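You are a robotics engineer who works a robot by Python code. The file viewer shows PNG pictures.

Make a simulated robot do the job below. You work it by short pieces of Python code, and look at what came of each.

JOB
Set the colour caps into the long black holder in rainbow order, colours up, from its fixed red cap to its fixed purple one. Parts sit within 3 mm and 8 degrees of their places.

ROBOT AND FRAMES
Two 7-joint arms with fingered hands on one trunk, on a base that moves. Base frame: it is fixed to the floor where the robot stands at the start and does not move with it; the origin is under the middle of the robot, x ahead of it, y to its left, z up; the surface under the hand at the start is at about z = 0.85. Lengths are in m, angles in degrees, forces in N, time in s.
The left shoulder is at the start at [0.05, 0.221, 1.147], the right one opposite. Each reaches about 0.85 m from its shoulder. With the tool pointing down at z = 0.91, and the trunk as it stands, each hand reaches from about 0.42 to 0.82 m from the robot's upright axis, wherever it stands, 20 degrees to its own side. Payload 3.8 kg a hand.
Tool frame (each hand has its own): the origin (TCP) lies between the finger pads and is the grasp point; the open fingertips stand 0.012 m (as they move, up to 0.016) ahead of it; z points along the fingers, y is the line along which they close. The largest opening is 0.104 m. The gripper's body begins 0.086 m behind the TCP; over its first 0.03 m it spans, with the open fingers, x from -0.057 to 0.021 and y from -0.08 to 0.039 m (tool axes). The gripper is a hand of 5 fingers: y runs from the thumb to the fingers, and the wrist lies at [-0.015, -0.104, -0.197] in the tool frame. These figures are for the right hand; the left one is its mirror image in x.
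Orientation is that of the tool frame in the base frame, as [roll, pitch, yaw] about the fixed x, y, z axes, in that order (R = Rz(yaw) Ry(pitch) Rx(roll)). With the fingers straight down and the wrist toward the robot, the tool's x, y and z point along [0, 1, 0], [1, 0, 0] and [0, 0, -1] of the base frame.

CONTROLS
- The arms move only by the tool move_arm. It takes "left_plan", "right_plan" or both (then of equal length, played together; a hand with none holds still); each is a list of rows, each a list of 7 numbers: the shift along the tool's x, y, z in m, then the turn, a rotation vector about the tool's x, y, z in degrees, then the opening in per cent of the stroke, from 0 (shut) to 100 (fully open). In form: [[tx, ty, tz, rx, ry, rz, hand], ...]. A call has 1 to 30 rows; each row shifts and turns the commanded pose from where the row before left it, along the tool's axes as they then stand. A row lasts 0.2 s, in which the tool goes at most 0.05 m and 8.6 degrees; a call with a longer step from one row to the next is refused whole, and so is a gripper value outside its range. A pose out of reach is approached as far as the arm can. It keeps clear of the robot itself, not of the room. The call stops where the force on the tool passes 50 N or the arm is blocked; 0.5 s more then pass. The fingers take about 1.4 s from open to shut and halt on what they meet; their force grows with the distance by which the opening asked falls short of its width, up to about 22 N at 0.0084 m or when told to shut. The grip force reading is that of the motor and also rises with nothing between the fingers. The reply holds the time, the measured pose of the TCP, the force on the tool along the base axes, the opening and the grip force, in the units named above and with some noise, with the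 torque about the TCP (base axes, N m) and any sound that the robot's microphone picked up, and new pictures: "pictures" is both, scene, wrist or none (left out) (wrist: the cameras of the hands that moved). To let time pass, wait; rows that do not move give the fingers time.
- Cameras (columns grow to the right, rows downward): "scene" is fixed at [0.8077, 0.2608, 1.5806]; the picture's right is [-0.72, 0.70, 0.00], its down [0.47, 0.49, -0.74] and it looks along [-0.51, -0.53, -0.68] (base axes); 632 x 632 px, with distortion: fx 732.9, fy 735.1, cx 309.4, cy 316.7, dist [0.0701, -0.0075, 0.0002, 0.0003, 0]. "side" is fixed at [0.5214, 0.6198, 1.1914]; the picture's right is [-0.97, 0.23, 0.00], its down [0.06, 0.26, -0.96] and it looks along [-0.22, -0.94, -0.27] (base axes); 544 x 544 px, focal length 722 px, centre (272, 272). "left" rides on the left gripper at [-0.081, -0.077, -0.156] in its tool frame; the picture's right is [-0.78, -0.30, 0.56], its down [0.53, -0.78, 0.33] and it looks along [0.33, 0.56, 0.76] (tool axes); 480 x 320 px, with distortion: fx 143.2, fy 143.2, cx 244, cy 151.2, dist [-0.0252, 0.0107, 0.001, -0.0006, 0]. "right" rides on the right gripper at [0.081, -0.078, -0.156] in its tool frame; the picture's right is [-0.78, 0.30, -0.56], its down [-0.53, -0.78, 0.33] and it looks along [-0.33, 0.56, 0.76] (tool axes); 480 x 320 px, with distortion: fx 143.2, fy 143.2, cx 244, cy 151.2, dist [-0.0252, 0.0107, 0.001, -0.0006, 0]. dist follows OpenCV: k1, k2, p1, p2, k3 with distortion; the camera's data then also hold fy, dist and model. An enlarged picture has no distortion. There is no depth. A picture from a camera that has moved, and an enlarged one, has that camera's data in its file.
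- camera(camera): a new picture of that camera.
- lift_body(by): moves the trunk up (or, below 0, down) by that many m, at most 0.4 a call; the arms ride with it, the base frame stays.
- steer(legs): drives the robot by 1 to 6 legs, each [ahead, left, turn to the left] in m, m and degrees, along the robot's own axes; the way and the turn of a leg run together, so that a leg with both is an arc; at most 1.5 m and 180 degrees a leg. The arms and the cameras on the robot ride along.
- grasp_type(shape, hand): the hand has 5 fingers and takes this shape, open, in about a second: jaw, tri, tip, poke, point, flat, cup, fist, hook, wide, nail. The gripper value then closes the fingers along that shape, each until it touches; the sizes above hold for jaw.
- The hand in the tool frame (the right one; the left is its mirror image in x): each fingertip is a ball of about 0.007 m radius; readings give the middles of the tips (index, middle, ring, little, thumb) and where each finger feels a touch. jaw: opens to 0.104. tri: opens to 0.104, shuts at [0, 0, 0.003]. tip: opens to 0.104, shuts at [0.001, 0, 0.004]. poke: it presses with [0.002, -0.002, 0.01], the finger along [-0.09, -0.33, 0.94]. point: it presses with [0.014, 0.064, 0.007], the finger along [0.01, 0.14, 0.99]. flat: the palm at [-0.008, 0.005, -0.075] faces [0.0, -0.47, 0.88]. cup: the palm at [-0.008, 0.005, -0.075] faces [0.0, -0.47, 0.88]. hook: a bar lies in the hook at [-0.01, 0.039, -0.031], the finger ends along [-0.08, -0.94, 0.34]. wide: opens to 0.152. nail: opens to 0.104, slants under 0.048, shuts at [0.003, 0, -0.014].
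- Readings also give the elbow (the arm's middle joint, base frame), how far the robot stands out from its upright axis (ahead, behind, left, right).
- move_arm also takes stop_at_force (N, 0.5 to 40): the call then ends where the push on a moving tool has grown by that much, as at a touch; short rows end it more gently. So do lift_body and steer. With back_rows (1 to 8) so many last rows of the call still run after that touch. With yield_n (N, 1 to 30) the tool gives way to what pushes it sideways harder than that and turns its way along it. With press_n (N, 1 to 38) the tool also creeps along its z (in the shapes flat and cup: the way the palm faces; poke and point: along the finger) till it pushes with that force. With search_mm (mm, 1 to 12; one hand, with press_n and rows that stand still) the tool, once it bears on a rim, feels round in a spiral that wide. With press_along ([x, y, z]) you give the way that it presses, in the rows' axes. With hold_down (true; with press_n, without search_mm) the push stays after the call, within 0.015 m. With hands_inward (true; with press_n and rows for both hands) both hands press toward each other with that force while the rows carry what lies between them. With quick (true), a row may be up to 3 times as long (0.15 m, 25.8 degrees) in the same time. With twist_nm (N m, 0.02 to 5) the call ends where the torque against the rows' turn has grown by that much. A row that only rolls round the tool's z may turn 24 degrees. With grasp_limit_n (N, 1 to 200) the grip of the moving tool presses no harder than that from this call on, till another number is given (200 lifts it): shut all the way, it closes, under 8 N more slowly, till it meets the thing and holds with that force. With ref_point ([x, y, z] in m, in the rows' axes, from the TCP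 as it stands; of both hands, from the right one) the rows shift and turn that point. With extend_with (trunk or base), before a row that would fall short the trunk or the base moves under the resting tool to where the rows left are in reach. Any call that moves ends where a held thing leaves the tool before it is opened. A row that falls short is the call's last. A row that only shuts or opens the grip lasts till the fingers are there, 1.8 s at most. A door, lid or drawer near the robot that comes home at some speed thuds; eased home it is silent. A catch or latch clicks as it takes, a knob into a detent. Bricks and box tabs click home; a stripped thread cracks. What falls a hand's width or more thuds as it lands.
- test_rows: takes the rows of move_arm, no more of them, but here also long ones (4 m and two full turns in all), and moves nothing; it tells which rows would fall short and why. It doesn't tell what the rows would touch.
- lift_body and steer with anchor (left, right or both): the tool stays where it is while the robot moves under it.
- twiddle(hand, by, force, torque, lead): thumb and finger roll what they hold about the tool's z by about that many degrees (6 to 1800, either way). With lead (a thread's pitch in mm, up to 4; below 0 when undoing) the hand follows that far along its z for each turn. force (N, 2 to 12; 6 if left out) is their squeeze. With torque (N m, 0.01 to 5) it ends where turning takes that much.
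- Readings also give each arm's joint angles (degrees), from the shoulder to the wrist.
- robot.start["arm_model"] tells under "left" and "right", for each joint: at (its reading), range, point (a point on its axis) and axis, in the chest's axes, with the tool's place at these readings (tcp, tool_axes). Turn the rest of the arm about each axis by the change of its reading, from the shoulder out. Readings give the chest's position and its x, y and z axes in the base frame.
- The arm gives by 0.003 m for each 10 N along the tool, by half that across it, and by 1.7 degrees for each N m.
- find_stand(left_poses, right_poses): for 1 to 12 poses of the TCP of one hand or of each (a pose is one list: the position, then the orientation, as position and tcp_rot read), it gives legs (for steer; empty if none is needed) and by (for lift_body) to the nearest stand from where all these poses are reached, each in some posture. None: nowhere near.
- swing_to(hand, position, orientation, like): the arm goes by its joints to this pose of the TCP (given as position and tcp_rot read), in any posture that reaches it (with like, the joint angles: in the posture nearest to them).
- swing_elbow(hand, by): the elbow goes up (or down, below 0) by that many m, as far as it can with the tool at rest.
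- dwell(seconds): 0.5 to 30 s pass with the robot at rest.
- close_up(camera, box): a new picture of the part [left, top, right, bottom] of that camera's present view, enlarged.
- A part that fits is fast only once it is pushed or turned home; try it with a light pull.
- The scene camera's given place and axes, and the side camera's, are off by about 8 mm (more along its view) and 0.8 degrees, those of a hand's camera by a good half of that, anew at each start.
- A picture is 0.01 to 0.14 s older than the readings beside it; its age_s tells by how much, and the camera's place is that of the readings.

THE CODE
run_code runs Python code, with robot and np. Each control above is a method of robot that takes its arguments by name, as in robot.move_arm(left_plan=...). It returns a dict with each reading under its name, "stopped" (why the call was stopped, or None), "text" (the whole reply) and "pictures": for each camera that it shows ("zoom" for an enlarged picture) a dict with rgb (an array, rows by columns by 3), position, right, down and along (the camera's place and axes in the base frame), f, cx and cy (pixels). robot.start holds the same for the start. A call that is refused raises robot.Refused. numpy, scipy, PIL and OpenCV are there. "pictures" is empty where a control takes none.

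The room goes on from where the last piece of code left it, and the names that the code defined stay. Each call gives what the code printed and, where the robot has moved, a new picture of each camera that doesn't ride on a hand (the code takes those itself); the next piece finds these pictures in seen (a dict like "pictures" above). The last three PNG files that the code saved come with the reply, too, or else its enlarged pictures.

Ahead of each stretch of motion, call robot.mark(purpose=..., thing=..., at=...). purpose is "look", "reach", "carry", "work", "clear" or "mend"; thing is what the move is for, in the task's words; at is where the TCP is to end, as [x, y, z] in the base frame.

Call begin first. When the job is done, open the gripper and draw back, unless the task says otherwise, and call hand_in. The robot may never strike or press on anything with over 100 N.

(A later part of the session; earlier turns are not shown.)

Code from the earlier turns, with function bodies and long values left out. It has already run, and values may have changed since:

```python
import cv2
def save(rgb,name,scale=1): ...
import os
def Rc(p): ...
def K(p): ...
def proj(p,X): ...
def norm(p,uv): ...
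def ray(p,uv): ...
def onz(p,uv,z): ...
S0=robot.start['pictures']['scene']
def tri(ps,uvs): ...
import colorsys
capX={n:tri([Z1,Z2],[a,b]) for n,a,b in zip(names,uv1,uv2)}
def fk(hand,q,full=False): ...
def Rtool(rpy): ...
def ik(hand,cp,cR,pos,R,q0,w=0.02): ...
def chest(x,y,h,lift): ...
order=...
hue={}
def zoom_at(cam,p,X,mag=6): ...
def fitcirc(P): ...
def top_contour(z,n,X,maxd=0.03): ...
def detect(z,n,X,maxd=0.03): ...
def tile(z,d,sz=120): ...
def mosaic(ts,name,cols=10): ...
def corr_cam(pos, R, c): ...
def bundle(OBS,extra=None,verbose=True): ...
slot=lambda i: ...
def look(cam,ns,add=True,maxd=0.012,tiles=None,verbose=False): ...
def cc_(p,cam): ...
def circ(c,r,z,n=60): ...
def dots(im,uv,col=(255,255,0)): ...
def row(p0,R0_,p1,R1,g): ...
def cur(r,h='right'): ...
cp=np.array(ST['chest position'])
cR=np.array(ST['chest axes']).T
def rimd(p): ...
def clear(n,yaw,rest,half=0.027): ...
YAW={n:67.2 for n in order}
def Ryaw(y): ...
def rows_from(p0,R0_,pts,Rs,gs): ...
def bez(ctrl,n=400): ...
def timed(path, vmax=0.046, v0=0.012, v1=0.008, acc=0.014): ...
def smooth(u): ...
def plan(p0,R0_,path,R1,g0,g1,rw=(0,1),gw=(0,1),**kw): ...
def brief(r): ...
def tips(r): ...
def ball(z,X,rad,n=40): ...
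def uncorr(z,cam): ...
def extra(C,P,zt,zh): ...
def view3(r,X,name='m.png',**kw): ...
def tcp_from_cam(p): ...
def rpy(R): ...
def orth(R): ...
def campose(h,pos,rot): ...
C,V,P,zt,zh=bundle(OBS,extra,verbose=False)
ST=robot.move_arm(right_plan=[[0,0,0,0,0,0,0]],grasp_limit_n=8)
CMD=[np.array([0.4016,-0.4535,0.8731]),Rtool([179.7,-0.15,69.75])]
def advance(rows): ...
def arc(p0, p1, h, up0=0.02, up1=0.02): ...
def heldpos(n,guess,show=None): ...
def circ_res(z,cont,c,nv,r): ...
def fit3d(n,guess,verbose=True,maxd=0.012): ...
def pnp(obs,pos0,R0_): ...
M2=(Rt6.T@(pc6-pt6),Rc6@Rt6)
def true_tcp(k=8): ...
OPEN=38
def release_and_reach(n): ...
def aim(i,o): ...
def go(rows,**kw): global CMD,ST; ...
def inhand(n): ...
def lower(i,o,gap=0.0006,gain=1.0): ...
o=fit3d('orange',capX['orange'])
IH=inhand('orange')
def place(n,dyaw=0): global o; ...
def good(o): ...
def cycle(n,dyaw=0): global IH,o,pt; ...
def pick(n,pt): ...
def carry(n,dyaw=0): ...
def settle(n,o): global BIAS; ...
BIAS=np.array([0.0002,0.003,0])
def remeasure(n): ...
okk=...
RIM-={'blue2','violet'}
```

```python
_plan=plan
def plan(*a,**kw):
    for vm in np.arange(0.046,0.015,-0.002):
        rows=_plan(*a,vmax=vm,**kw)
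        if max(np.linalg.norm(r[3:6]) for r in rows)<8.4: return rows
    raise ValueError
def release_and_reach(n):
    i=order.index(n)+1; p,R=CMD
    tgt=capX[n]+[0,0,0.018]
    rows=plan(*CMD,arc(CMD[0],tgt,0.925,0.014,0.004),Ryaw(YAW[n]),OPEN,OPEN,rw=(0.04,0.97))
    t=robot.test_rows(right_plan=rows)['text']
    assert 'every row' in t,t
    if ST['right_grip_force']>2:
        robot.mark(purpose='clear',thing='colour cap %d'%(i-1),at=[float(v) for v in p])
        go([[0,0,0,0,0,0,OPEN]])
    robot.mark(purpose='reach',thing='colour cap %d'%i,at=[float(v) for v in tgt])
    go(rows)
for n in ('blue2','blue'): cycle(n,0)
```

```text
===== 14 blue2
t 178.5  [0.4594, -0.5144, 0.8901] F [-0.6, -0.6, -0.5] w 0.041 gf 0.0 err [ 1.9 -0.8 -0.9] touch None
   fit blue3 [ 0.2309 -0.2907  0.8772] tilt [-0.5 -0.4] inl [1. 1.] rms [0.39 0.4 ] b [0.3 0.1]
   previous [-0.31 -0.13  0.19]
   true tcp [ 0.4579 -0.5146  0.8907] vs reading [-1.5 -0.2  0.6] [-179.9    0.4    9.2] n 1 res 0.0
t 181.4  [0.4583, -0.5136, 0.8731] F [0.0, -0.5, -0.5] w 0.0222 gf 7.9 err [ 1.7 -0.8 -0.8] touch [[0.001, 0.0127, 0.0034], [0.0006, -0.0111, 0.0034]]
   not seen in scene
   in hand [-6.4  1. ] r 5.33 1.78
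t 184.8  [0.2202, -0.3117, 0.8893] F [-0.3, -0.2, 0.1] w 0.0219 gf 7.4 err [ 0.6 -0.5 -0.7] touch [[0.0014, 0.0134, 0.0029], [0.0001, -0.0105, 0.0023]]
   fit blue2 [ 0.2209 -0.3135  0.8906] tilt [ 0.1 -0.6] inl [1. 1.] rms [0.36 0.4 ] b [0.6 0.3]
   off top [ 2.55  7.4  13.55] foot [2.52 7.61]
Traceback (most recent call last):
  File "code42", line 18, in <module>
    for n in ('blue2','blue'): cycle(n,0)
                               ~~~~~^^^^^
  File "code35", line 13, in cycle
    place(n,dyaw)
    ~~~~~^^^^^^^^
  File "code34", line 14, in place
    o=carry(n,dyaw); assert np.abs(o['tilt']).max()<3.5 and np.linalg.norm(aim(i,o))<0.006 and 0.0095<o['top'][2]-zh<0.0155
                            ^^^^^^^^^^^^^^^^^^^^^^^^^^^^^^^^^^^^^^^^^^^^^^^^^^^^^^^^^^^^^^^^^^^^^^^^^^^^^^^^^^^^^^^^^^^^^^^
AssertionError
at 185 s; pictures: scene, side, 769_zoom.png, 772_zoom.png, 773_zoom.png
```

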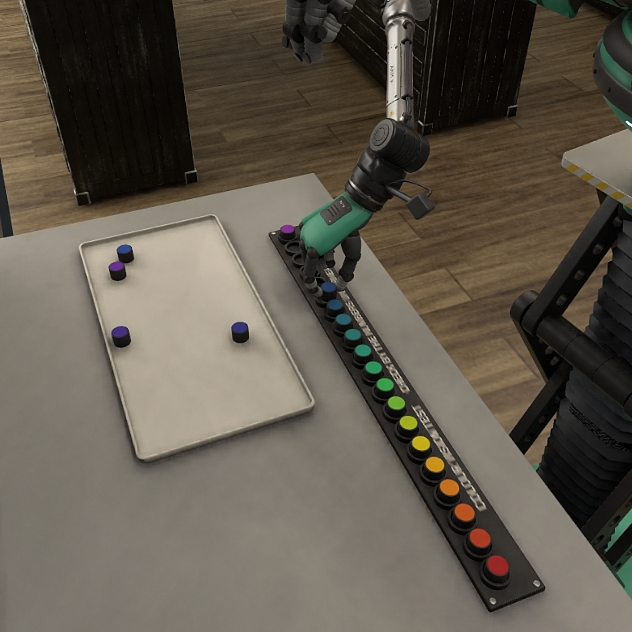

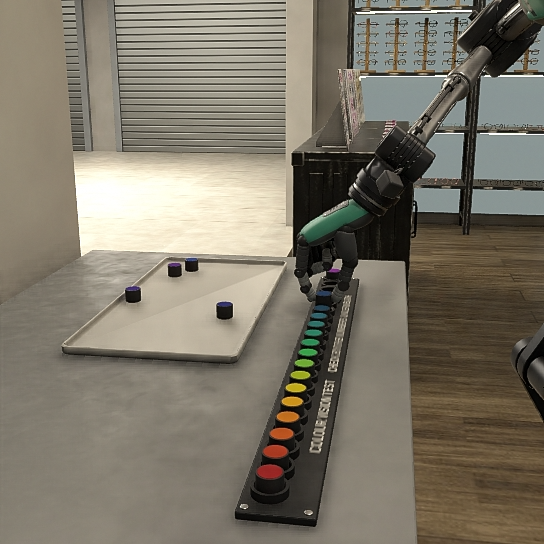

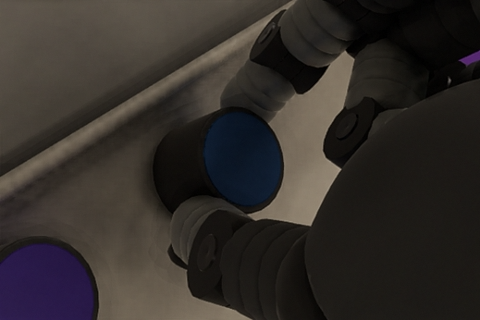

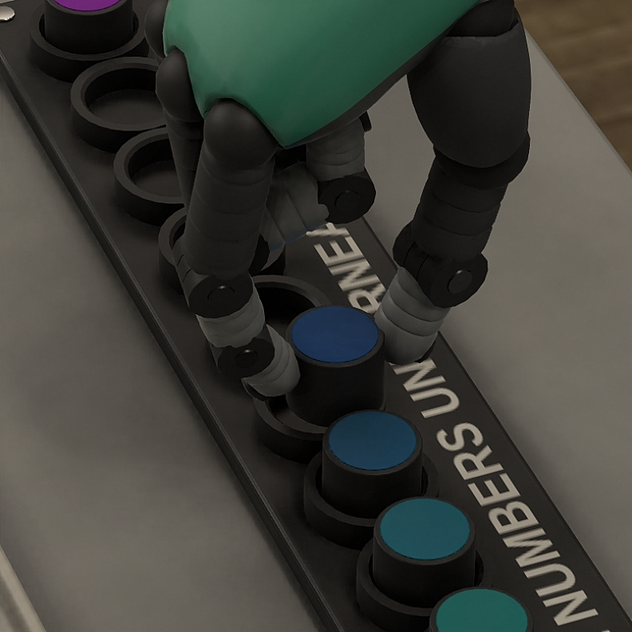

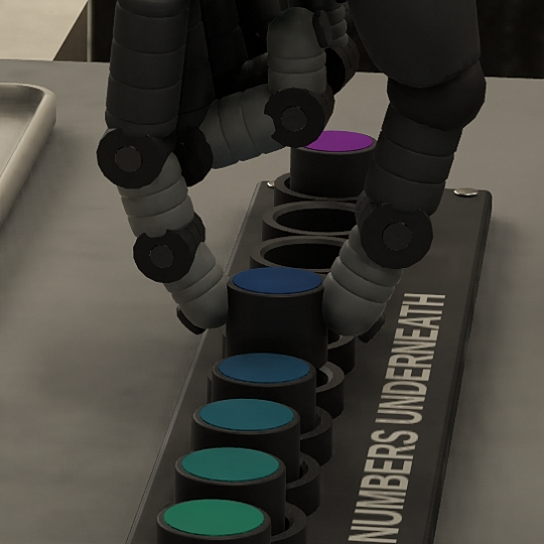

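```python
def top_contour(z,n,X,maxd=0.03):
    rgb=cv2.GaussianBlur(z['rgb'].astype(np.float32),(0,0),0.9)
    hsv=cv2.cvtColor(rgb/255,cv2.COLOR_RGB2HSV)
    dh=np.abs((hsv[...,0]-hue[n]+180)%360-180)
    m=((dh<14)&(hsv[...,1]>0.42)&(hsv[...,2]>(0.09 if hue[n]>195 else 0.17))).astype(np.uint8)
    m=cv2.morphologyEx(m,cv2.MORPH_OPEN,np.ones((3,3),np.uint8))
    N,lab,st,cen=cv2.connectedComponentsWithStats(m)
    uv=proj(z,X)[0]; sc=z['f']/((X-z['position'])@z['along'])
    best=None
    for i in range(1,N):
        if st[i,4]<0.1*np.pi*(0.01*sc)**2: continue
        d=np.linalg.norm(cen[i]-uv)/sc
        if d<maxd and (best is None or d<best[0]): best=(d,i)
    if best is None: return None
    mm=(lab==best[1])
    col=np.median(rgb[mm],axis=0)
    ch=col-col.mean(); s=((rgb-rgb.mean(2,keepdims=True))@ch)/(ch@ch)
    m2=((s>0.5)&(cv2.dilate(mm.astype(np.uint8),np.ones((7,7),np.uint8))>0)).astype(np.uint8)
    m2=cv2.morphologyEx(m2,cv2.MORPH_OPEN,np.ones((3,3),np.uint8))
    cs,_=cv2.findContours(m2,cv2.RETR_EXTERNAL,cv2.CHAIN_APPROX_NONE)
    if not cs: return None
    return max(cs,key=cv2.contourArea)[:,0].astype(float),col
def inhand(n):
    pic=robot.camera(camera='right')['pictures']['right']; Rcam=M2[1]@Ryaw(90).T; pos=Ryaw(90)@M2[0]
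    pc=dict(pic); pc.update(position=pos,right=Rcam[0],down=Rcam[1],along=Rcam[2])
    z=dict(zoom_at('right',pc,np.zeros(3))); z.update(position=pos,right=Rcam[0],down=Rcam[1],along=Rcam[2])
    d=detect(z,n,np.zeros(3),0.008); t=ST['right_touch']
    if d is None or d['rms']>0.0004 or abs(d['r']-0.0103)>0.0005:
        v=np.array([0.001,(t[0][1]+t[4][1])/2,0]); print('   in hand by touch',v); return v
    v=Ryaw(90).T@np.r_[d['xy'],0]; print('   in hand',(v*1e3).round(1)[:2],'r',round(d['r']*1e3,2),round(d['rms']*1e3,2)); return v
IH=inhand('blue2')
o=fit3d('blue2',o['top']); assert good(o)
ok,o=settle('blue2',o); print(ok)
view3(ST,o['top']-[0,0,0.008],name='14.png',ring=slot(14)); os.remove('b_14.png')
```

```text
in hand [0.3 1.1] r 10.36 0.07
   fit blue2 [ 0.2209 -0.3136  0.8905] tilt [ 0.1 -0.6] inl [1. 1.] rms [0.34 0.4 ] b [0.5 0.4]
t 185.6  [0.2182, -0.3196, 0.8844] F [-0.2, 0.2, 0.7] w 0.0222 gf 8.0 err [ 1.1 -0.9 -1.1] touch [[0.0002, 0.0132, 0.0026], [-0.0012, -0.011, 0.0028]]
   fit blue2 [ 0.2177 -0.321   0.8861] tilt [ 0.  -0.4] inl [1. 1.] rms [0.36 0.41] b [0.6 0.5]
   off top [-0.62 -0.04  9.14] foot [-0.64  0.11]
t 186.9 STOP stopped in row 3 (right hand): the force on the tool changed [0.2175, -0.3201, 0.8813] F [0.1, -0.2, 0.7] w 0.0221 gf 8.4 err [-0.  -1.4  0. ] touch [[-0.0002, 0.0121, 0.0023], [-0.001, -0.0109, 0.0034]]
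   fit blue2 [ 0.2186 -0.3215  0.8824] tilt [ 0.3 -0.4] inl [1. 1.] rms [0.41 0.45] b [0.7 0.3]
   seat [ 0.25 -0.56  5.43]
False
at 187 s; pictures: scene, side, a_14.png
```

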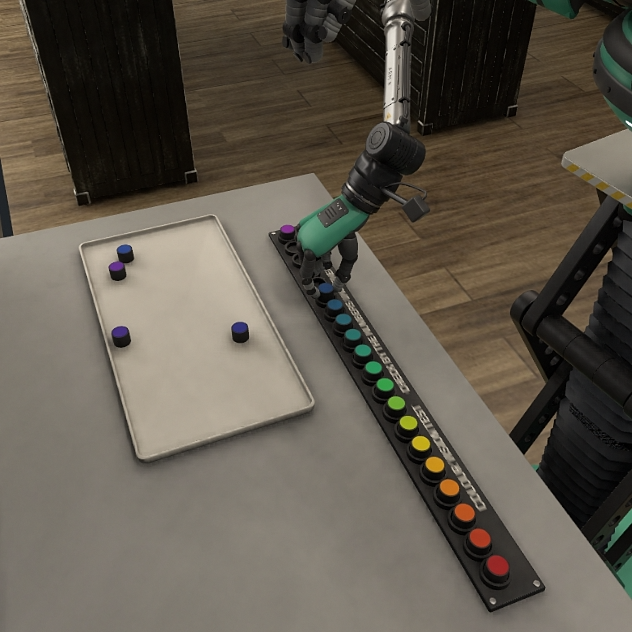

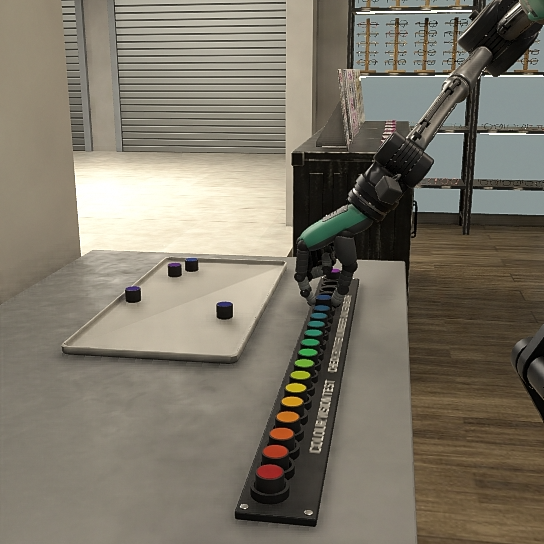

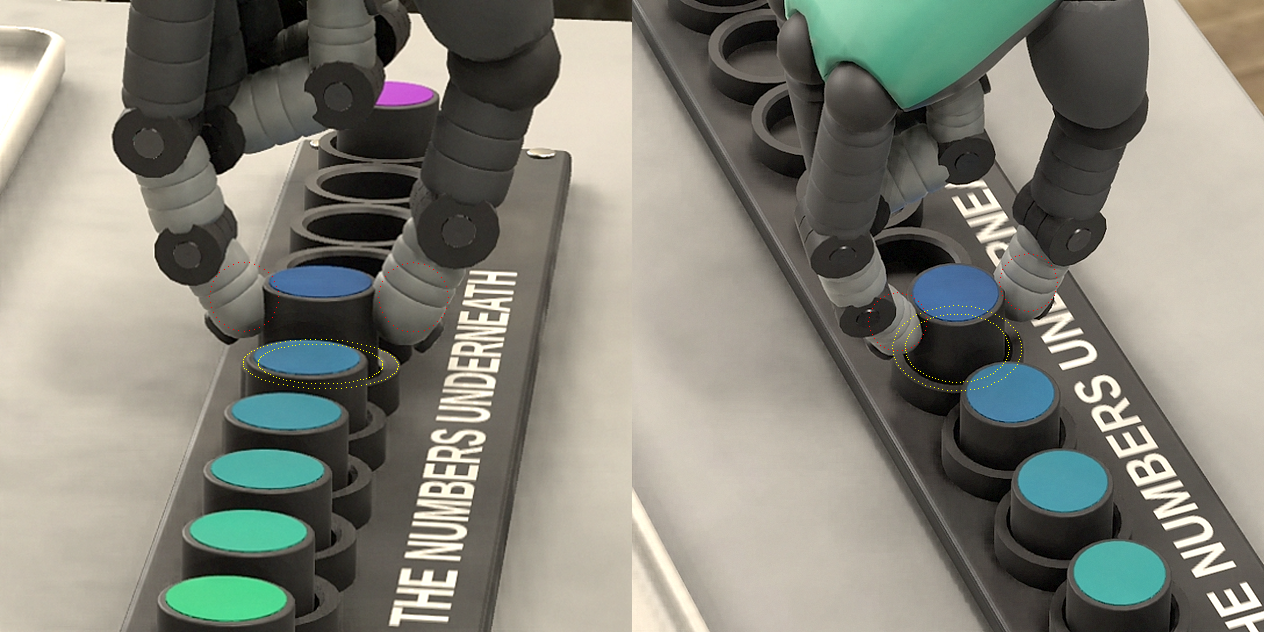

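```python
lower(14,o,0.0,0.7)
o=fit3d('blue2',slot(14)+[0,0,.001]); e=(o['top']-slot(14))*1e3; print('seat',e.round(2))
view3(ST,o['top']-[0,0,0.008],name='14.png',ring=slot(14)); os.remove('b_14.png')
```

```text
t 187.8  [0.218, -0.3213, 0.8761] F [-0.2, 0.4, 0.3] w 0.0221 gf 8.2 err [ 0.6 -2.9  0.2] touch [[0.0009, 0.012, 0.003], [-0.0008, -0.0117, 0.003]]
   fit blue2 [ 0.2188 -0.3215  0.8777] tilt [ 0.1 -0.7] inl [1. 1.] rms [0.4  0.44] b [0.5 0.3]
seat [ 0.4  -0.57  0.73]
at 188 s; pictures: scene, side, a_14.png
```

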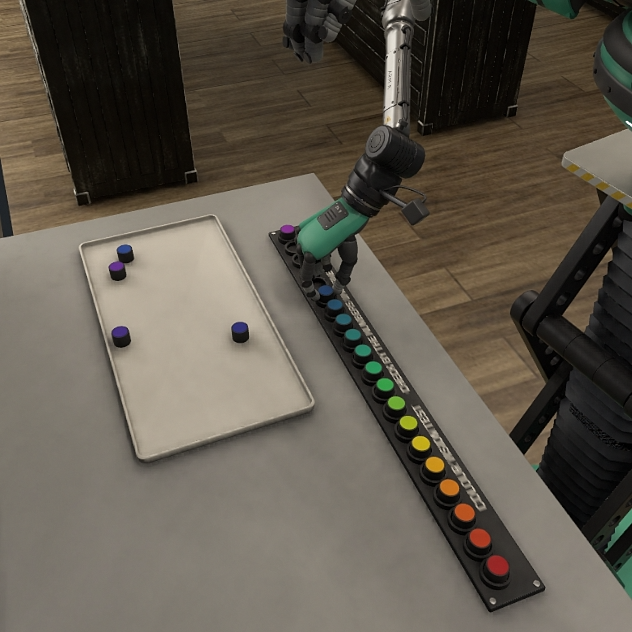

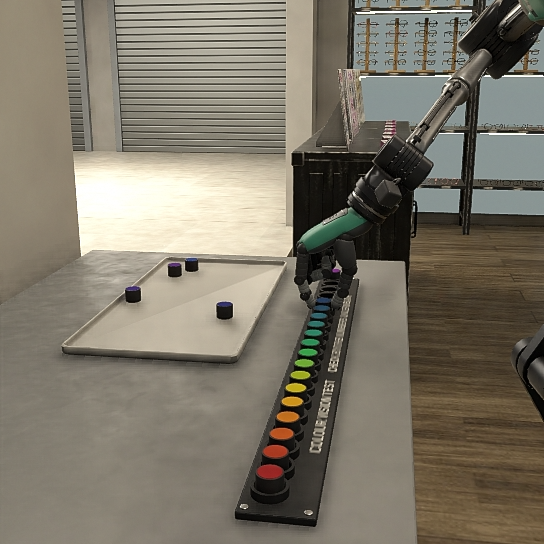

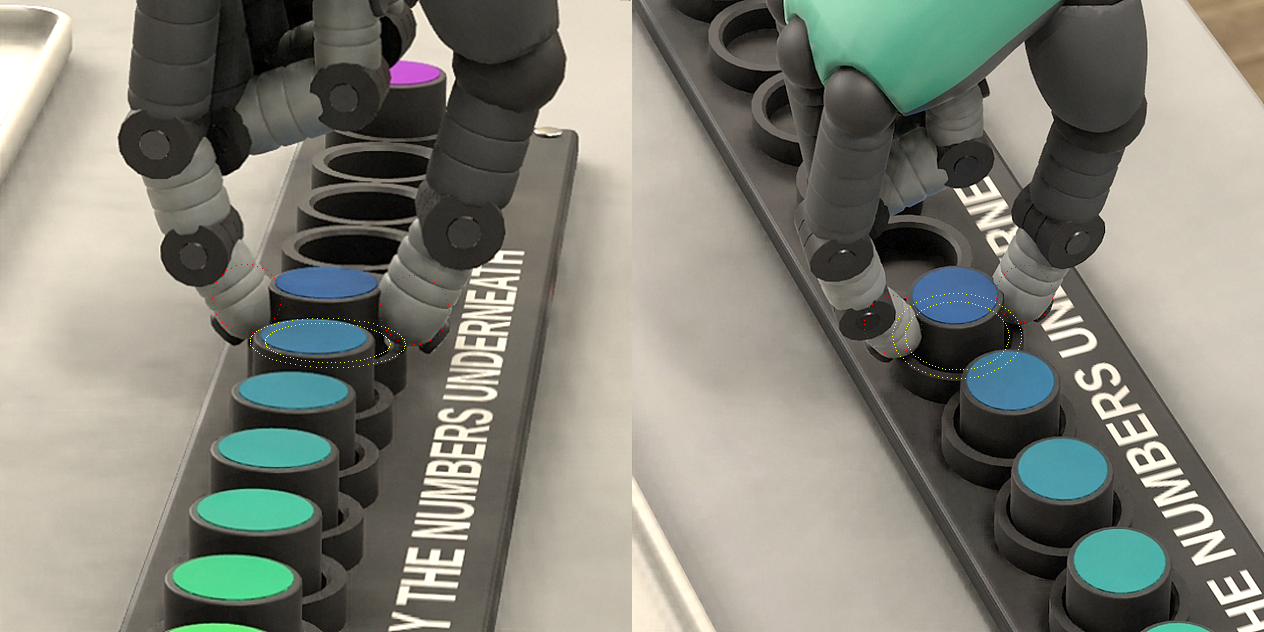

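```python
capX['blue2']=np.r_[o['top'][:2],zh]; b=CMD[0]+CMD[1]@IH-o['top']; b[2]=0; print(b); BIAS=0.5*BIAS+0.5*b
for n in order[14:]: remeasure(n)
for n in ('blue','indigo'): cycle(n,0)
```

```text
[-0.00022472  0.00290804  0.        ]
   remeasure blue [ 0.   -0.01] hue 224.1
   remeasure indigo [ 0.   -0.02] hue 240.0
   remeasure violet [-0.01 -0.12] hue 256.6
   remeasure purple [-0.02  0.03] hue 273.5
===== 15 blue
t 189.3  [0.2177, -0.3205, 0.8742] F [-0.5, -0.4, 0.2] w 0.0416 gf 0.0 err [ 0.3 -2.1 -1.7] touch None
t 192.2  [0.3712, -0.6183, 0.8885] F [0.0, -0.9, 0.3] w 0.0418 gf 0.1 err [ 1.9 -0.9 -2.5] touch None
   fit blue2 [ 0.2186 -0.3213  0.8772] tilt [-0.1 -0.2] inl [1. 1.] rms [0.38 0.41] b [0.4 0.2]
   previous [ 0.2  -0.37  0.19]
   true tcp [ 0.3716 -0.6192  0.8892] vs reading [ 0.4 -0.9  0.7] [-1.799e+02  1.000e-01  6.040e+01] n 3 res 0.03
t 195.1  [0.3684, -0.6168, 0.8743] F [-0.4, 0.3, 0.5] w 0.0227 gf 8.4 err [ 1.8 -0.7 -1. ] touch [[-0.0001, 0.0131, 0.0042], [-0.0002, -0.011, 0.0025]]
   fit blue [ 0.3696 -0.6174  0.8736] tilt [-0.3 -0.3] inl [1.   0.94] rms [0.43 0.41] b [0.6 0.7]
   moved [0.31 0.04 0.63]
   in hand [0.4 0.7] r 10.25 0.09
t 197.7  [0.205, -0.3497, 0.8885] F [0.0, 0.6, 0.6] w 0.0205 gf 7.5 err [ 0.6 -1.5 -1.5] touch [[0.0004, 0.0132, 0.004], [-0.0004, -0.0097, 0.0039]]
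   fit blue [ 0.2067 -0.3518  0.8884] tilt [ 1.8 -1.4] inl [1.   0.98] rms [0.45 0.43] b [0.6 0.2]
   off top [ 1.22 -0.53 11.36] foot [ 0.63 -0.07]
t 198.8  [0.2042, -0.3507, 0.8782] F [0.1, -0.5, 1.3] w 0.0205 gf 8.1 err [ 0.4 -2.6 -0.4] touch [[0.0011, 0.0128, 0.0037], [-0.0006, -0.0109, 0.0035]]
   fit blue [ 0.2051 -0.3512  0.8771] tilt [-0.3 -0.1] inl [1.   0.98] rms [0.37 0.45] b [0.5 0.3]
   seat [-0.41  0.07  0.12]
   bias [-0.4  3.2  0. ]
===== 16 indigo
t 200.5  [0.2043, -0.3508, 0.8779] F [-0.3, -0.7, -0.2] w 0.04 gf 0.1 err [ 0.5 -2.7 -0.7] touch None
t 202.7  [0.3567, -0.3553, 0.8892] F [1.1, 0.5, -0.7] w 0.04 gf 0.0 err [ 0.4 -1.3 -1.8] touch None
   fit blue [ 0.2052 -0.3513  0.8772] tilt [-0.4 -0.2] inl [1.   0.99] rms [0.38 0.41] b [0.4 0.2]
   previous [-0.23  0.    0.22]
   true tcp [ 0.3569 -0.3572  0.8905] vs reading [ 0.2 -1.9  1.3] [-180.     0.    67.4] n 1 res 0.01
t 205.2  [0.3569, -0.3538, 0.8728] F [-0.1, 0.1, 0.4] w 0.0204 gf 7.6 err [ 1.5 -2.4 -1.3] touch [[-0.0004, 0.0118, 0.0039], [0.0001, -0.0126, 0.0025]]
   fit indigo [ 0.3561 -0.3537  0.8735] tilt [0.1 0.3] inl [1. 1.] rms [0.27 0.31] b [0.8 1. ]
   moved [-0.17  0.29  0.47]
   in hand [0.4 0. ] r 10.34 0.08
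t 207.5  [0.1929, -0.3819, 0.8899] F [-0.3, -0.6, 0.4] w 0.0205 gf 7.7 err [ 0.8 -3.2 -0.1] touch [[0.0001, 0.0122, 0.0039], [0.0008, -0.0112, 0.0028]]
   fit indigo [ 0.1936 -0.3822  0.8897] tilt [-0.2 -0.2] inl [1.   0.99] rms [0.37 0.45] b [0.5 0.3]
   off top [ 1.01 -0.62 12.71] foot [ 1.09 -0.54]
t 208.4  [0.1931, -0.3803, 0.8776] F [0.9, 1.1, 1.0] w 0.0202 gf 8.1 err [ 1.8 -2.   0.3] touch [[-0.0003, 0.0117, 0.0045], [-0.0003, -0.0121, 0.004]]
   fit indigo [ 0.1927 -0.3813  0.8777] tilt [-0.3 -0.2] inl [1.   0.99] rms [0.37 0.42] b [0.5 0.3]
   seat [0.15 0.33 0.67]
   bias [-0.9  3.3  0. ]
at 208 s; pictures: scene, side, a_15.png, a_16.png
```

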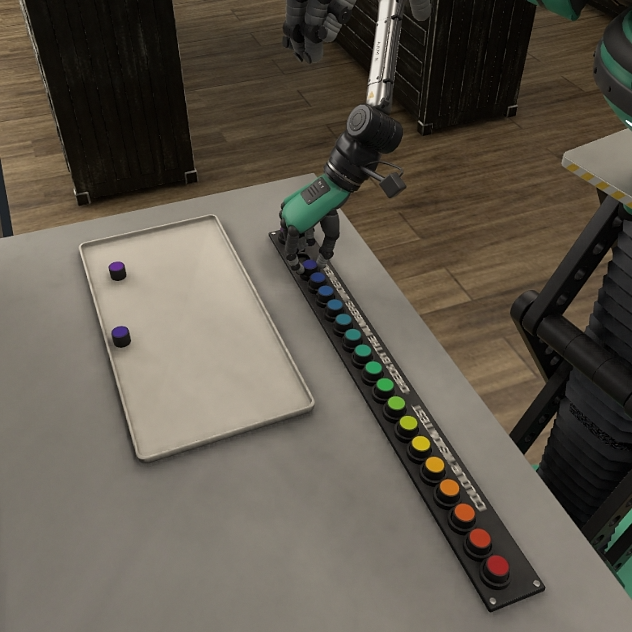

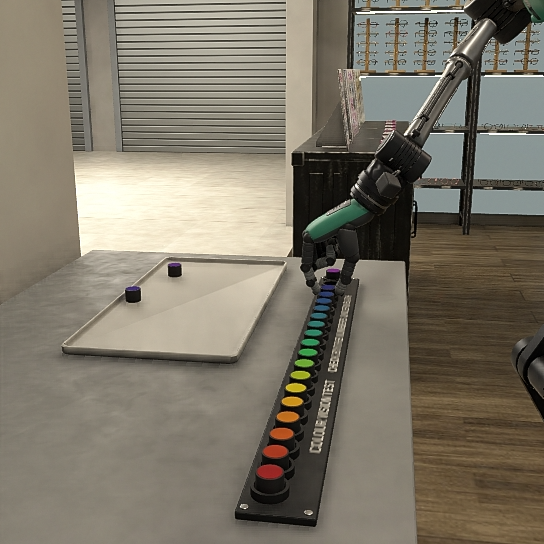

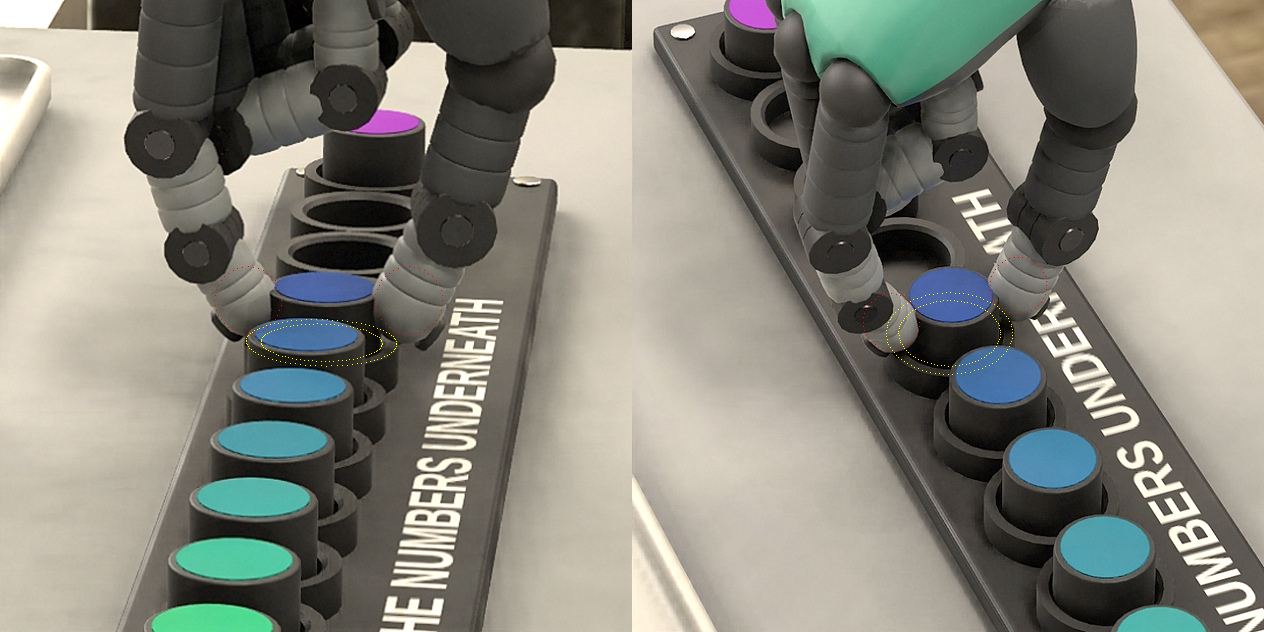

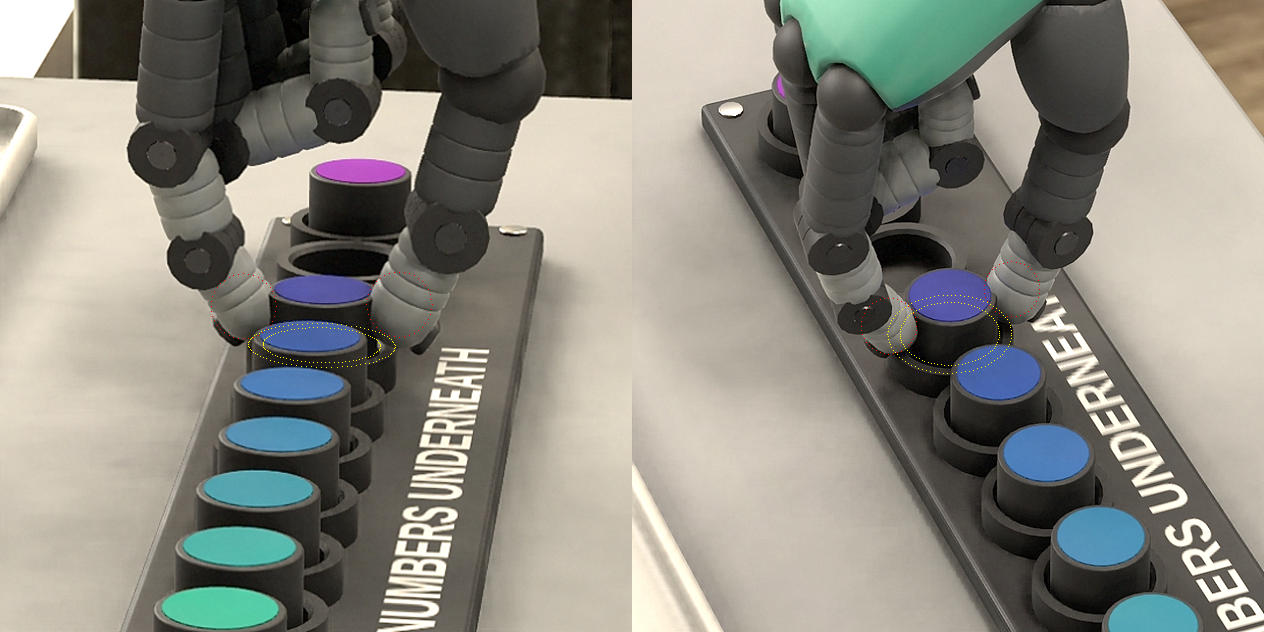

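```python
for n in ('violet','purple'): cycle(n,0)
```

```text
===== 17 violet
t 210.1  [0.1932, -0.3802, 0.8777] F [-0.2, -0.8, -0.5] w 0.0391 gf 0.0 err [ 1.9 -1.9  0.4] touch None
t 213.2  [0.4809, -0.4631, 0.8901] F [-0.1, 0.0, 0.6] w 0.0391 gf 0.0 err [ 1.3  0.6 -0.9] touch None
   fit indigo [ 0.1928 -0.3816  0.8772] tilt [-0.2 -0.4] inl [1. 1.] rms [0.35 0.39] b [0.3 0.2]
   previous [ 0.18 -0.03  0.18]
   true tcp [ 0.4806 -0.4635  0.8905] vs reading [-0.3 -0.4  0.4] [-179.5    0.2    9.3] n 1 res 0.0
t 215.8  [0.4789, -0.4643, 0.873] F [0.3, 0.5, 0.1] w 0.021 gf 8.0 err [ 0.9 -0.4 -1. ] touch [[0.0006, 0.0124, 0.0036], [0.0, -0.0116, 0.0032]]
   not seen in side
   in hand [1. 1.] r 10.47 0.09
t 219.4  [0.1797, -0.4116, 0.8884] F [-0.2, -0.2, -0.9] w 0.0207 gf 8.1 err [ 2.3 -2.4 -1.6] touch [[-0.0003, 0.014, 0.0043], [0.0, -0.0104, 0.0029]]
   fit violet [ 0.1813 -0.4115  0.891 ] tilt [0.5 1. ] inl [1.   0.79] rms [0.27 0.54] b [ 0.8 -0.5]
   off top [ 1.55  0.44 13.99] foot [1.39 0.1 ]
t 220.8 STOP stopped in row 3 (right hand): the force on the tool changed [0.1787, -0.4121, 0.877] F [0.0, 0.2, 1.2] w 0.0211 gf 8.2 err [ 2.4 -2.8  0. ] touch [[0.0002, 0.0127, 0.0049], [0.0003, -0.011, 0.0031]]
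   fit violet [ 0.18   -0.4112  0.8775] tilt [ 0.1 -0.3] inl [1.   0.99] rms [0.4  0.45] b [0.5 0.4]
   seat [0.26 0.72 0.51]
   bias [-1.7  2.8  0. ]
===== 18 purple
t 222.3  [0.1789, -0.4121, 0.8766] F [-0.1, -0.2, -0.1] w 0.0401 gf 0.0 err [ 2.6 -2.8 -0.4] touch None
t 225.0  [0.4054, -0.5895, 0.8898] F [-1.0, -0.2, 0.0] w 0.0403 gf 0.0 err [ 3.2 -0.  -1.2] touch None
   fit violet [ 0.1797 -0.4114  0.8772] tilt [-0.2 -0.4] inl [1. 1.] rms [0.33 0.41] b [0.3 0.2]
   previous [0.01 0.53 0.21]
   true tcp [ 0.4043 -0.5902  0.89  ] vs reading [-1.1 -0.7  0.2] [-179.9   -0.    67.3] n 1 res 0.0
t 227.7  [0.4017, -0.5894, 0.8729] F [0.3, -0.2, 0.1] w 0.0198 gf 7.3 err [ 1.9 -0.1 -1.7] touch [[-0.0002, 0.0123, 0.0034], [0.0002, -0.012, 0.0024]]
   fit purple [ 0.403  -0.5892  0.8734] tilt [ 0.6 -0.9] inl [1.   0.99] rms [0.39 0.39] b [0.2 0.3]
   moved [0.85 0.24 0.34]
   in hand [1.6 0.4] r 10.39 0.07
t 230.4  [0.1657, -0.4423, 0.8882] F [0.2, -0.2, -0.4] w 0.0195 gf 7.2 err [ 1.6 -1.5 -1.8] touch [[-0.0002, 0.0123, 0.0041], [-0.0006, -0.0112, 0.0036]]
   fit purple [ 0.1666 -0.4441  0.8886] tilt [0.9 2.1] inl [0.85 1.  ] rms [1.06 0.37] b [0.3 1.4]
   off top [-0.23 -1.82 11.63] foot [-0.51 -2.51]
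Traceback (most recent call last):
  File "code46", line 1, in <module>
    for n in ('violet','purple'): cycle(n,0)
                                  ~~~~~^^^^^
  File "code35", line 13, in cycle
    place(n,dyaw)
    ~~~~~^^^^^^^^
  File "code34", line 14, in place
    o=carry(n,dyaw); assert np.abs(o['tilt']).max()<3.5 and np.linalg.norm(aim(i,o))<0.006 and 0.0095<o['top'][2]-zh<0.0155
  File "code38", line 9, in carry
    assert good(o)
           ~~~~^^^
AssertionError
at 230 s; pictures: scene, side, a_17.png
```

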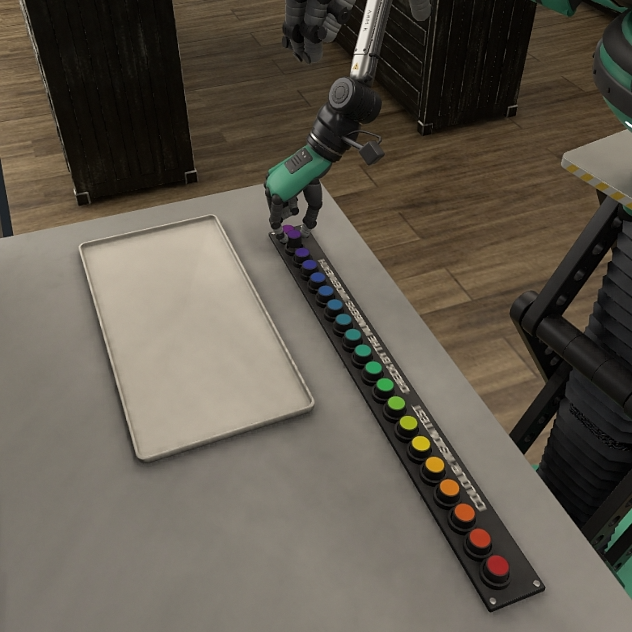

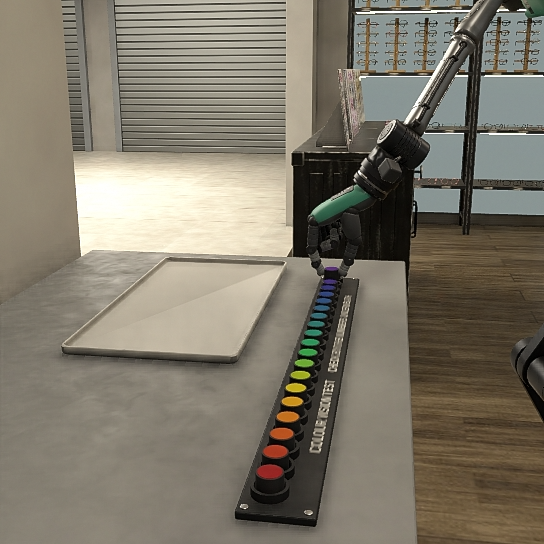

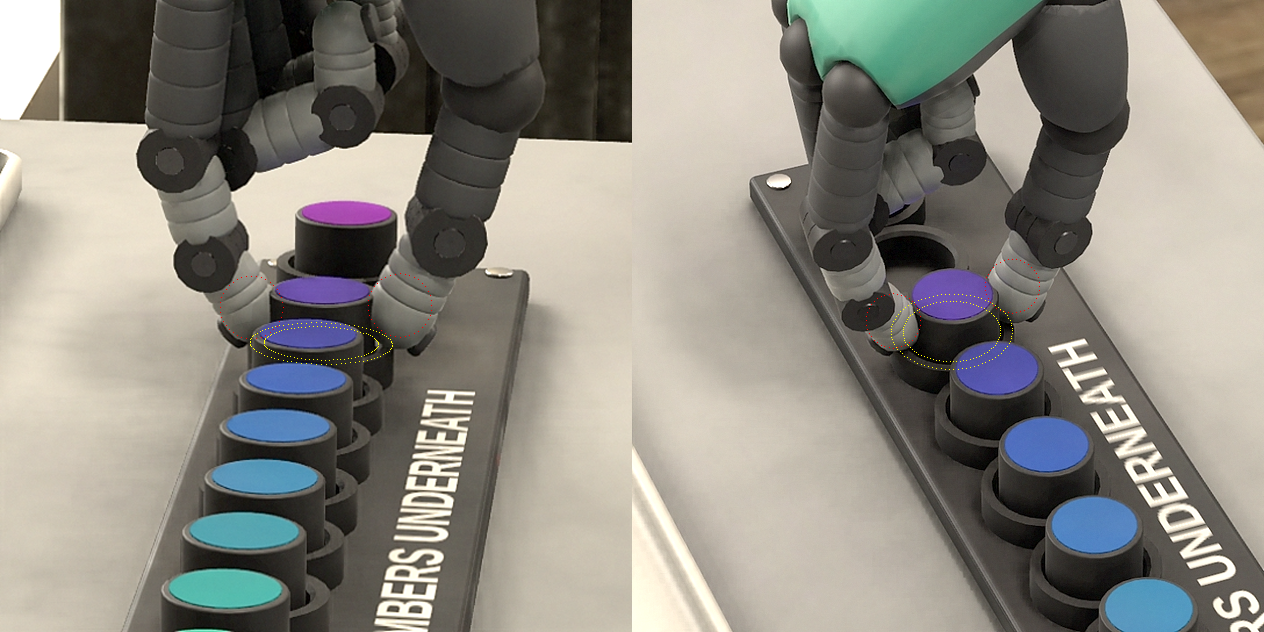

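```python
_tc=top_contour
def top_contour(z,n,X,maxd=0.03):
    if n=='purple':
        z=dict(z); rgb=z['rgb'].copy(); hsv=cv2.cvtColor(cv2.GaussianBlur(rgb.astype(np.float32),(0,0),0.7)/255,cv2.COLOR_RGB2HSV)
        m=((hsv[...,0]>286)&(hsv[...,0]<315)&(hsv[...,1]>0.5)&(hsv[...,2]>0.25)).astype(np.uint8)
        m=cv2.dilate(cv2.morphologyEx(m,cv2.MORPH_OPEN,np.ones((3,3),np.uint8)),np.ones((3,3),np.uint8))
        rgb[m>0]=35; z['rgb']=rgb
    return _tc(z,n,X,maxd)
o=fit3d('purple',slot(18)+[0,0,0.012]); print('   off top',((o['top']-slot(18))*1e3).round(2),'foot',((o['bot']-slot(18))*1e3).round(2)[:2])
VV=view3(ST,o['top']-[0,0,0.008],cap=o['top'],ring=slot(18))
```

```text
fit purple [ 0.1669 -0.4434  0.8888] tilt [ 0.3 -0.2] inl [1.   0.99] rms [0.4  0.44] b [0.3 0.2]
   off top [ 0.1  -1.13 11.82] foot [-0.02 -1.08]
at 230 s; pictures: a_m.png, b_m.png
```

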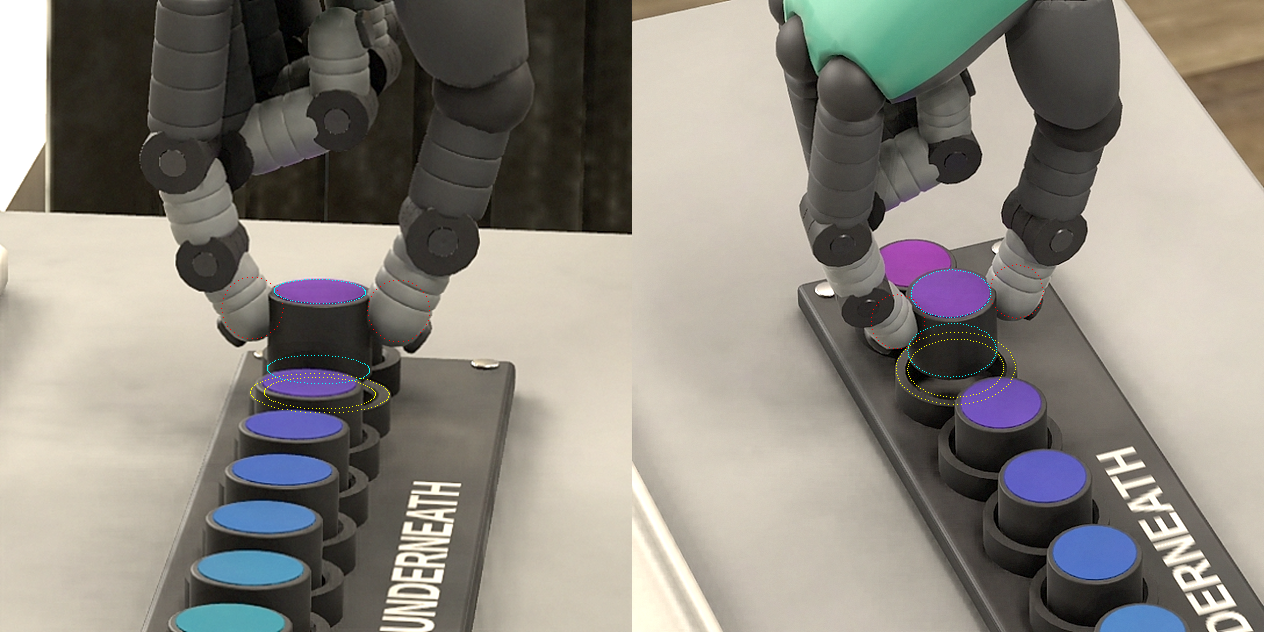

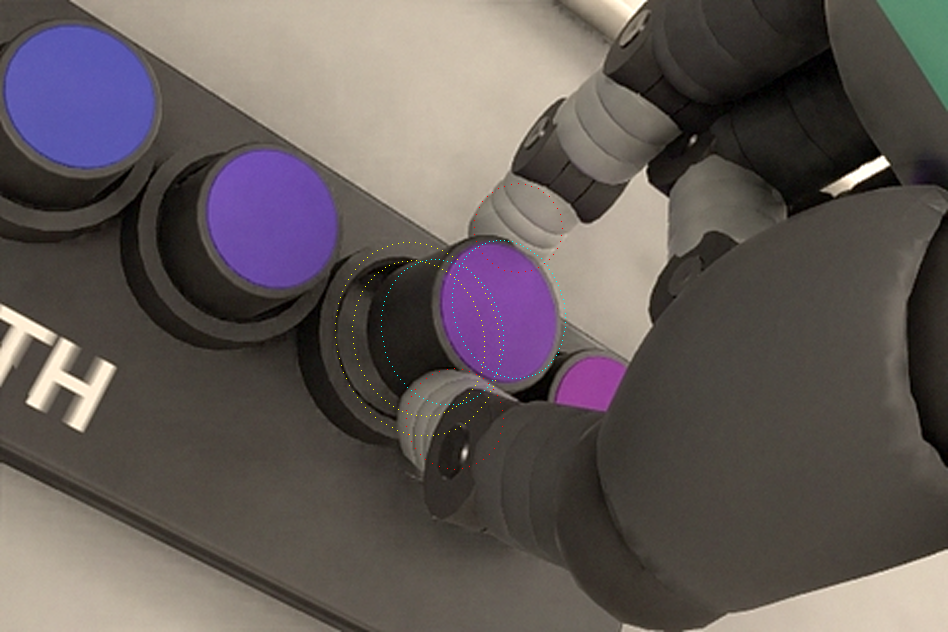

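```python
ok,o=settle('purple',o); assert ok
robot.mark(purpose='clear',thing='colour cap 18',at=[float(v) for v in CMD[0]])
go([[0,0,0,0,0,0,OPEN]])
p=CMD[0]; tgt=p+[0.03,-0.10,0.17]
rows=plan(*CMD,np.vstack([bez([p,p+[0,0,0.015]],20),bez([p+[0,0,0.015],p+[0,0,0.09],tgt])]),CMD[1],OPEN,100,gw=(0.15,0.9))
t=robot.test_rows(right_plan=rows)['text']; assert 'every row' in t,t
robot.mark(purpose='clear',thing='holder',at=[float(v) for v in tgt])
go(rows)
for i,n in enumerate(['RED']+order+['PUR']):
    o=fit3d(n,slot(i),verbose=False,maxd=0.006)
    z=cc_(zoom_at('scene',cc_(S0,'scene'),slot(i)),'scene'); u,v=proj(z,slot(i))[0].astype(int); c=z['rgb'][v-8:v+9,u-12:u+13].reshape(-1,3).mean(0)
    print(i,n,((o['top']-slot(i))*1e3).round(1),'tilt',o['tilt'].round(1),'hue',round(colorsys.rgb_to_hsv(*(c/255))[0]*360,1))
save(robot.close_up(camera='scene',box=[200,210,600,610])['pictures']['zoom']['rgb'],'final.png',1.5)
```

```text
t 231.5  [0.1665, -0.4414, 0.8774] F [-0.6, -0.4, -0.2] w 0.0195 gf 8.2 err [ 2.4 -1.4 -0.8] touch [[0.0008, 0.0114, 0.004], [0.0006, -0.0109, 0.0032]]
   fit purple [ 0.1667 -0.4418  0.8779] tilt [ 0.3 -0.1] inl [1. 1.] rms [0.35 0.45] b [0.4 0.2]
   seat [-0.13  0.45  0.9 ]
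   bias [-1.7  3.   0. ]
t 233.2  [0.1666, -0.4416, 0.8772] F [-0.5, -1.0, 0.4] w 0.0397 gf 0.1 err [ 2.5 -1.6 -1. ] touch None
t 235.3  [0.1968, -0.5408, 1.0461] F [-0.5, 1.3, 0.1] w 0.099 gf 0.1 err [ 2.7 -0.8 -2.1] touch None
0 RED [0.1 0.1 0.1] tilt [-0.1  0. ] hue 0.6
1 red [ 0.7 -0.3  0.1] tilt [-0.1  0. ] hue 10.4
2 ored [0.4 0.5 0.1] tilt [-0.1  0. ] hue 19.7
3 orange [-0.4  0.2  0.1] tilt [-0.2  0. ] hue 29.1
4 amber [-0.2 -0.   0.1] tilt [-0.2  0. ] hue 40.0
5 yellow [0.7 0.1 0.1] tilt [-0.1 -0.2] hue 52.1
6 ygreen [0.1 0.1 0.1] tilt [-0.2 -0. ] hue 66.0
7 lime [-0.2 -0.1  0.1] tilt [-0.2 -0.1] hue 91.7
8 green [-0.5  0.1  0.1] tilt [-0.4 -0.2] hue 130.5
9 green2 [0.8 0.3 0.2] tilt [-0.2 -0.1] hue 147.8
10 teal1 [ 0.4 -0.3  0.1] tilt [-0.4 -0.2] hue 160.7
11 teal2 [ 0.5 -0.3  0.2] tilt [-0.4 -0.2] hue 173.5
12 cyan [ 0.3 -0.4  0.1] tilt [-0.2 -0.3] hue 189.1
13 blue3 [-0.3 -0.1  0.2] tilt [-0.4 -0.5] hue 202.0
14 blue2 [ 0.2 -0.4  0.2] tilt [-0.2 -0.3] hue 214.7
15 blue [-0.3  0.   0.2] tilt [-0.2 -0.3] hue 224.1
16 indigo [0.2 0.  0.2] tilt [ 0.  -0.2] hue 240.4
17 violet [0.1 0.6 0.3] tilt [-0.2 -0.2] hue 256.4
18 purple [-0.3  0.2  0.2] tilt [-0.4 -0.3] hue 273.4
19 PUR [0.2 0.4 0.1] tilt [-0.1 -0.4] hue 293.1
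at 235 s; pictures: scene, side, final.png
```

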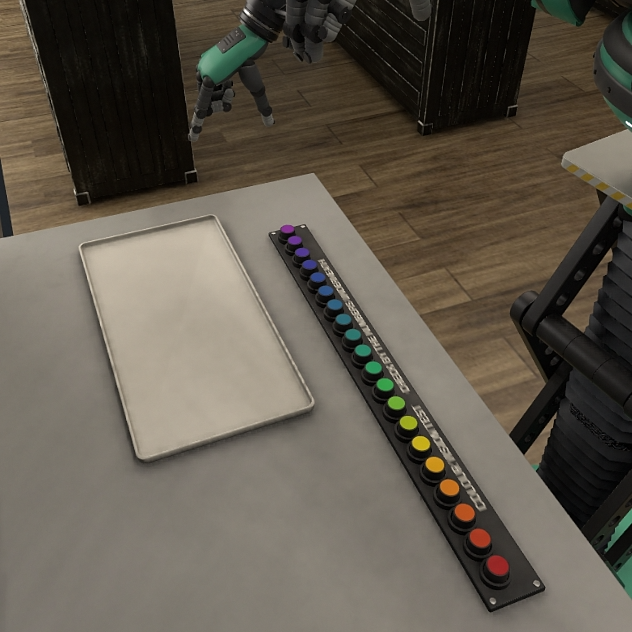

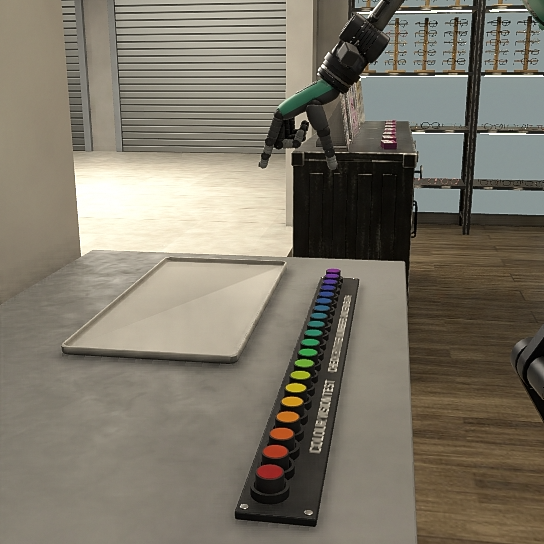

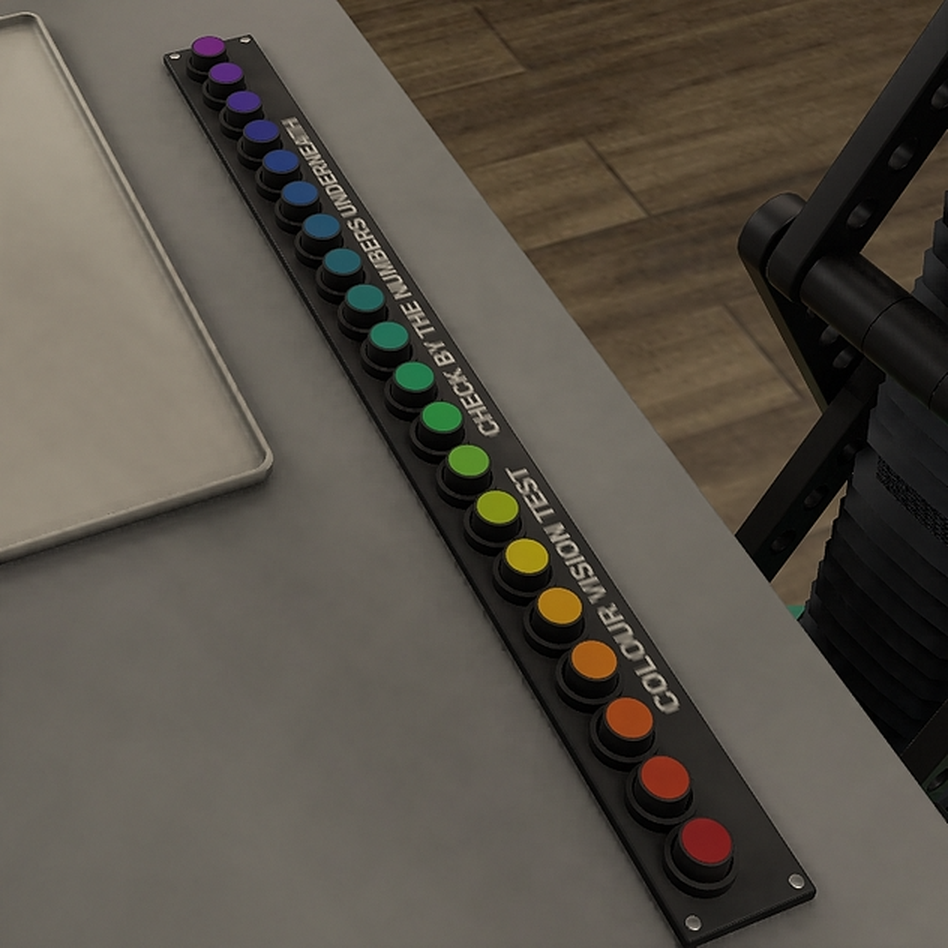

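Request:
hand_in()

```text
Handed in.
```

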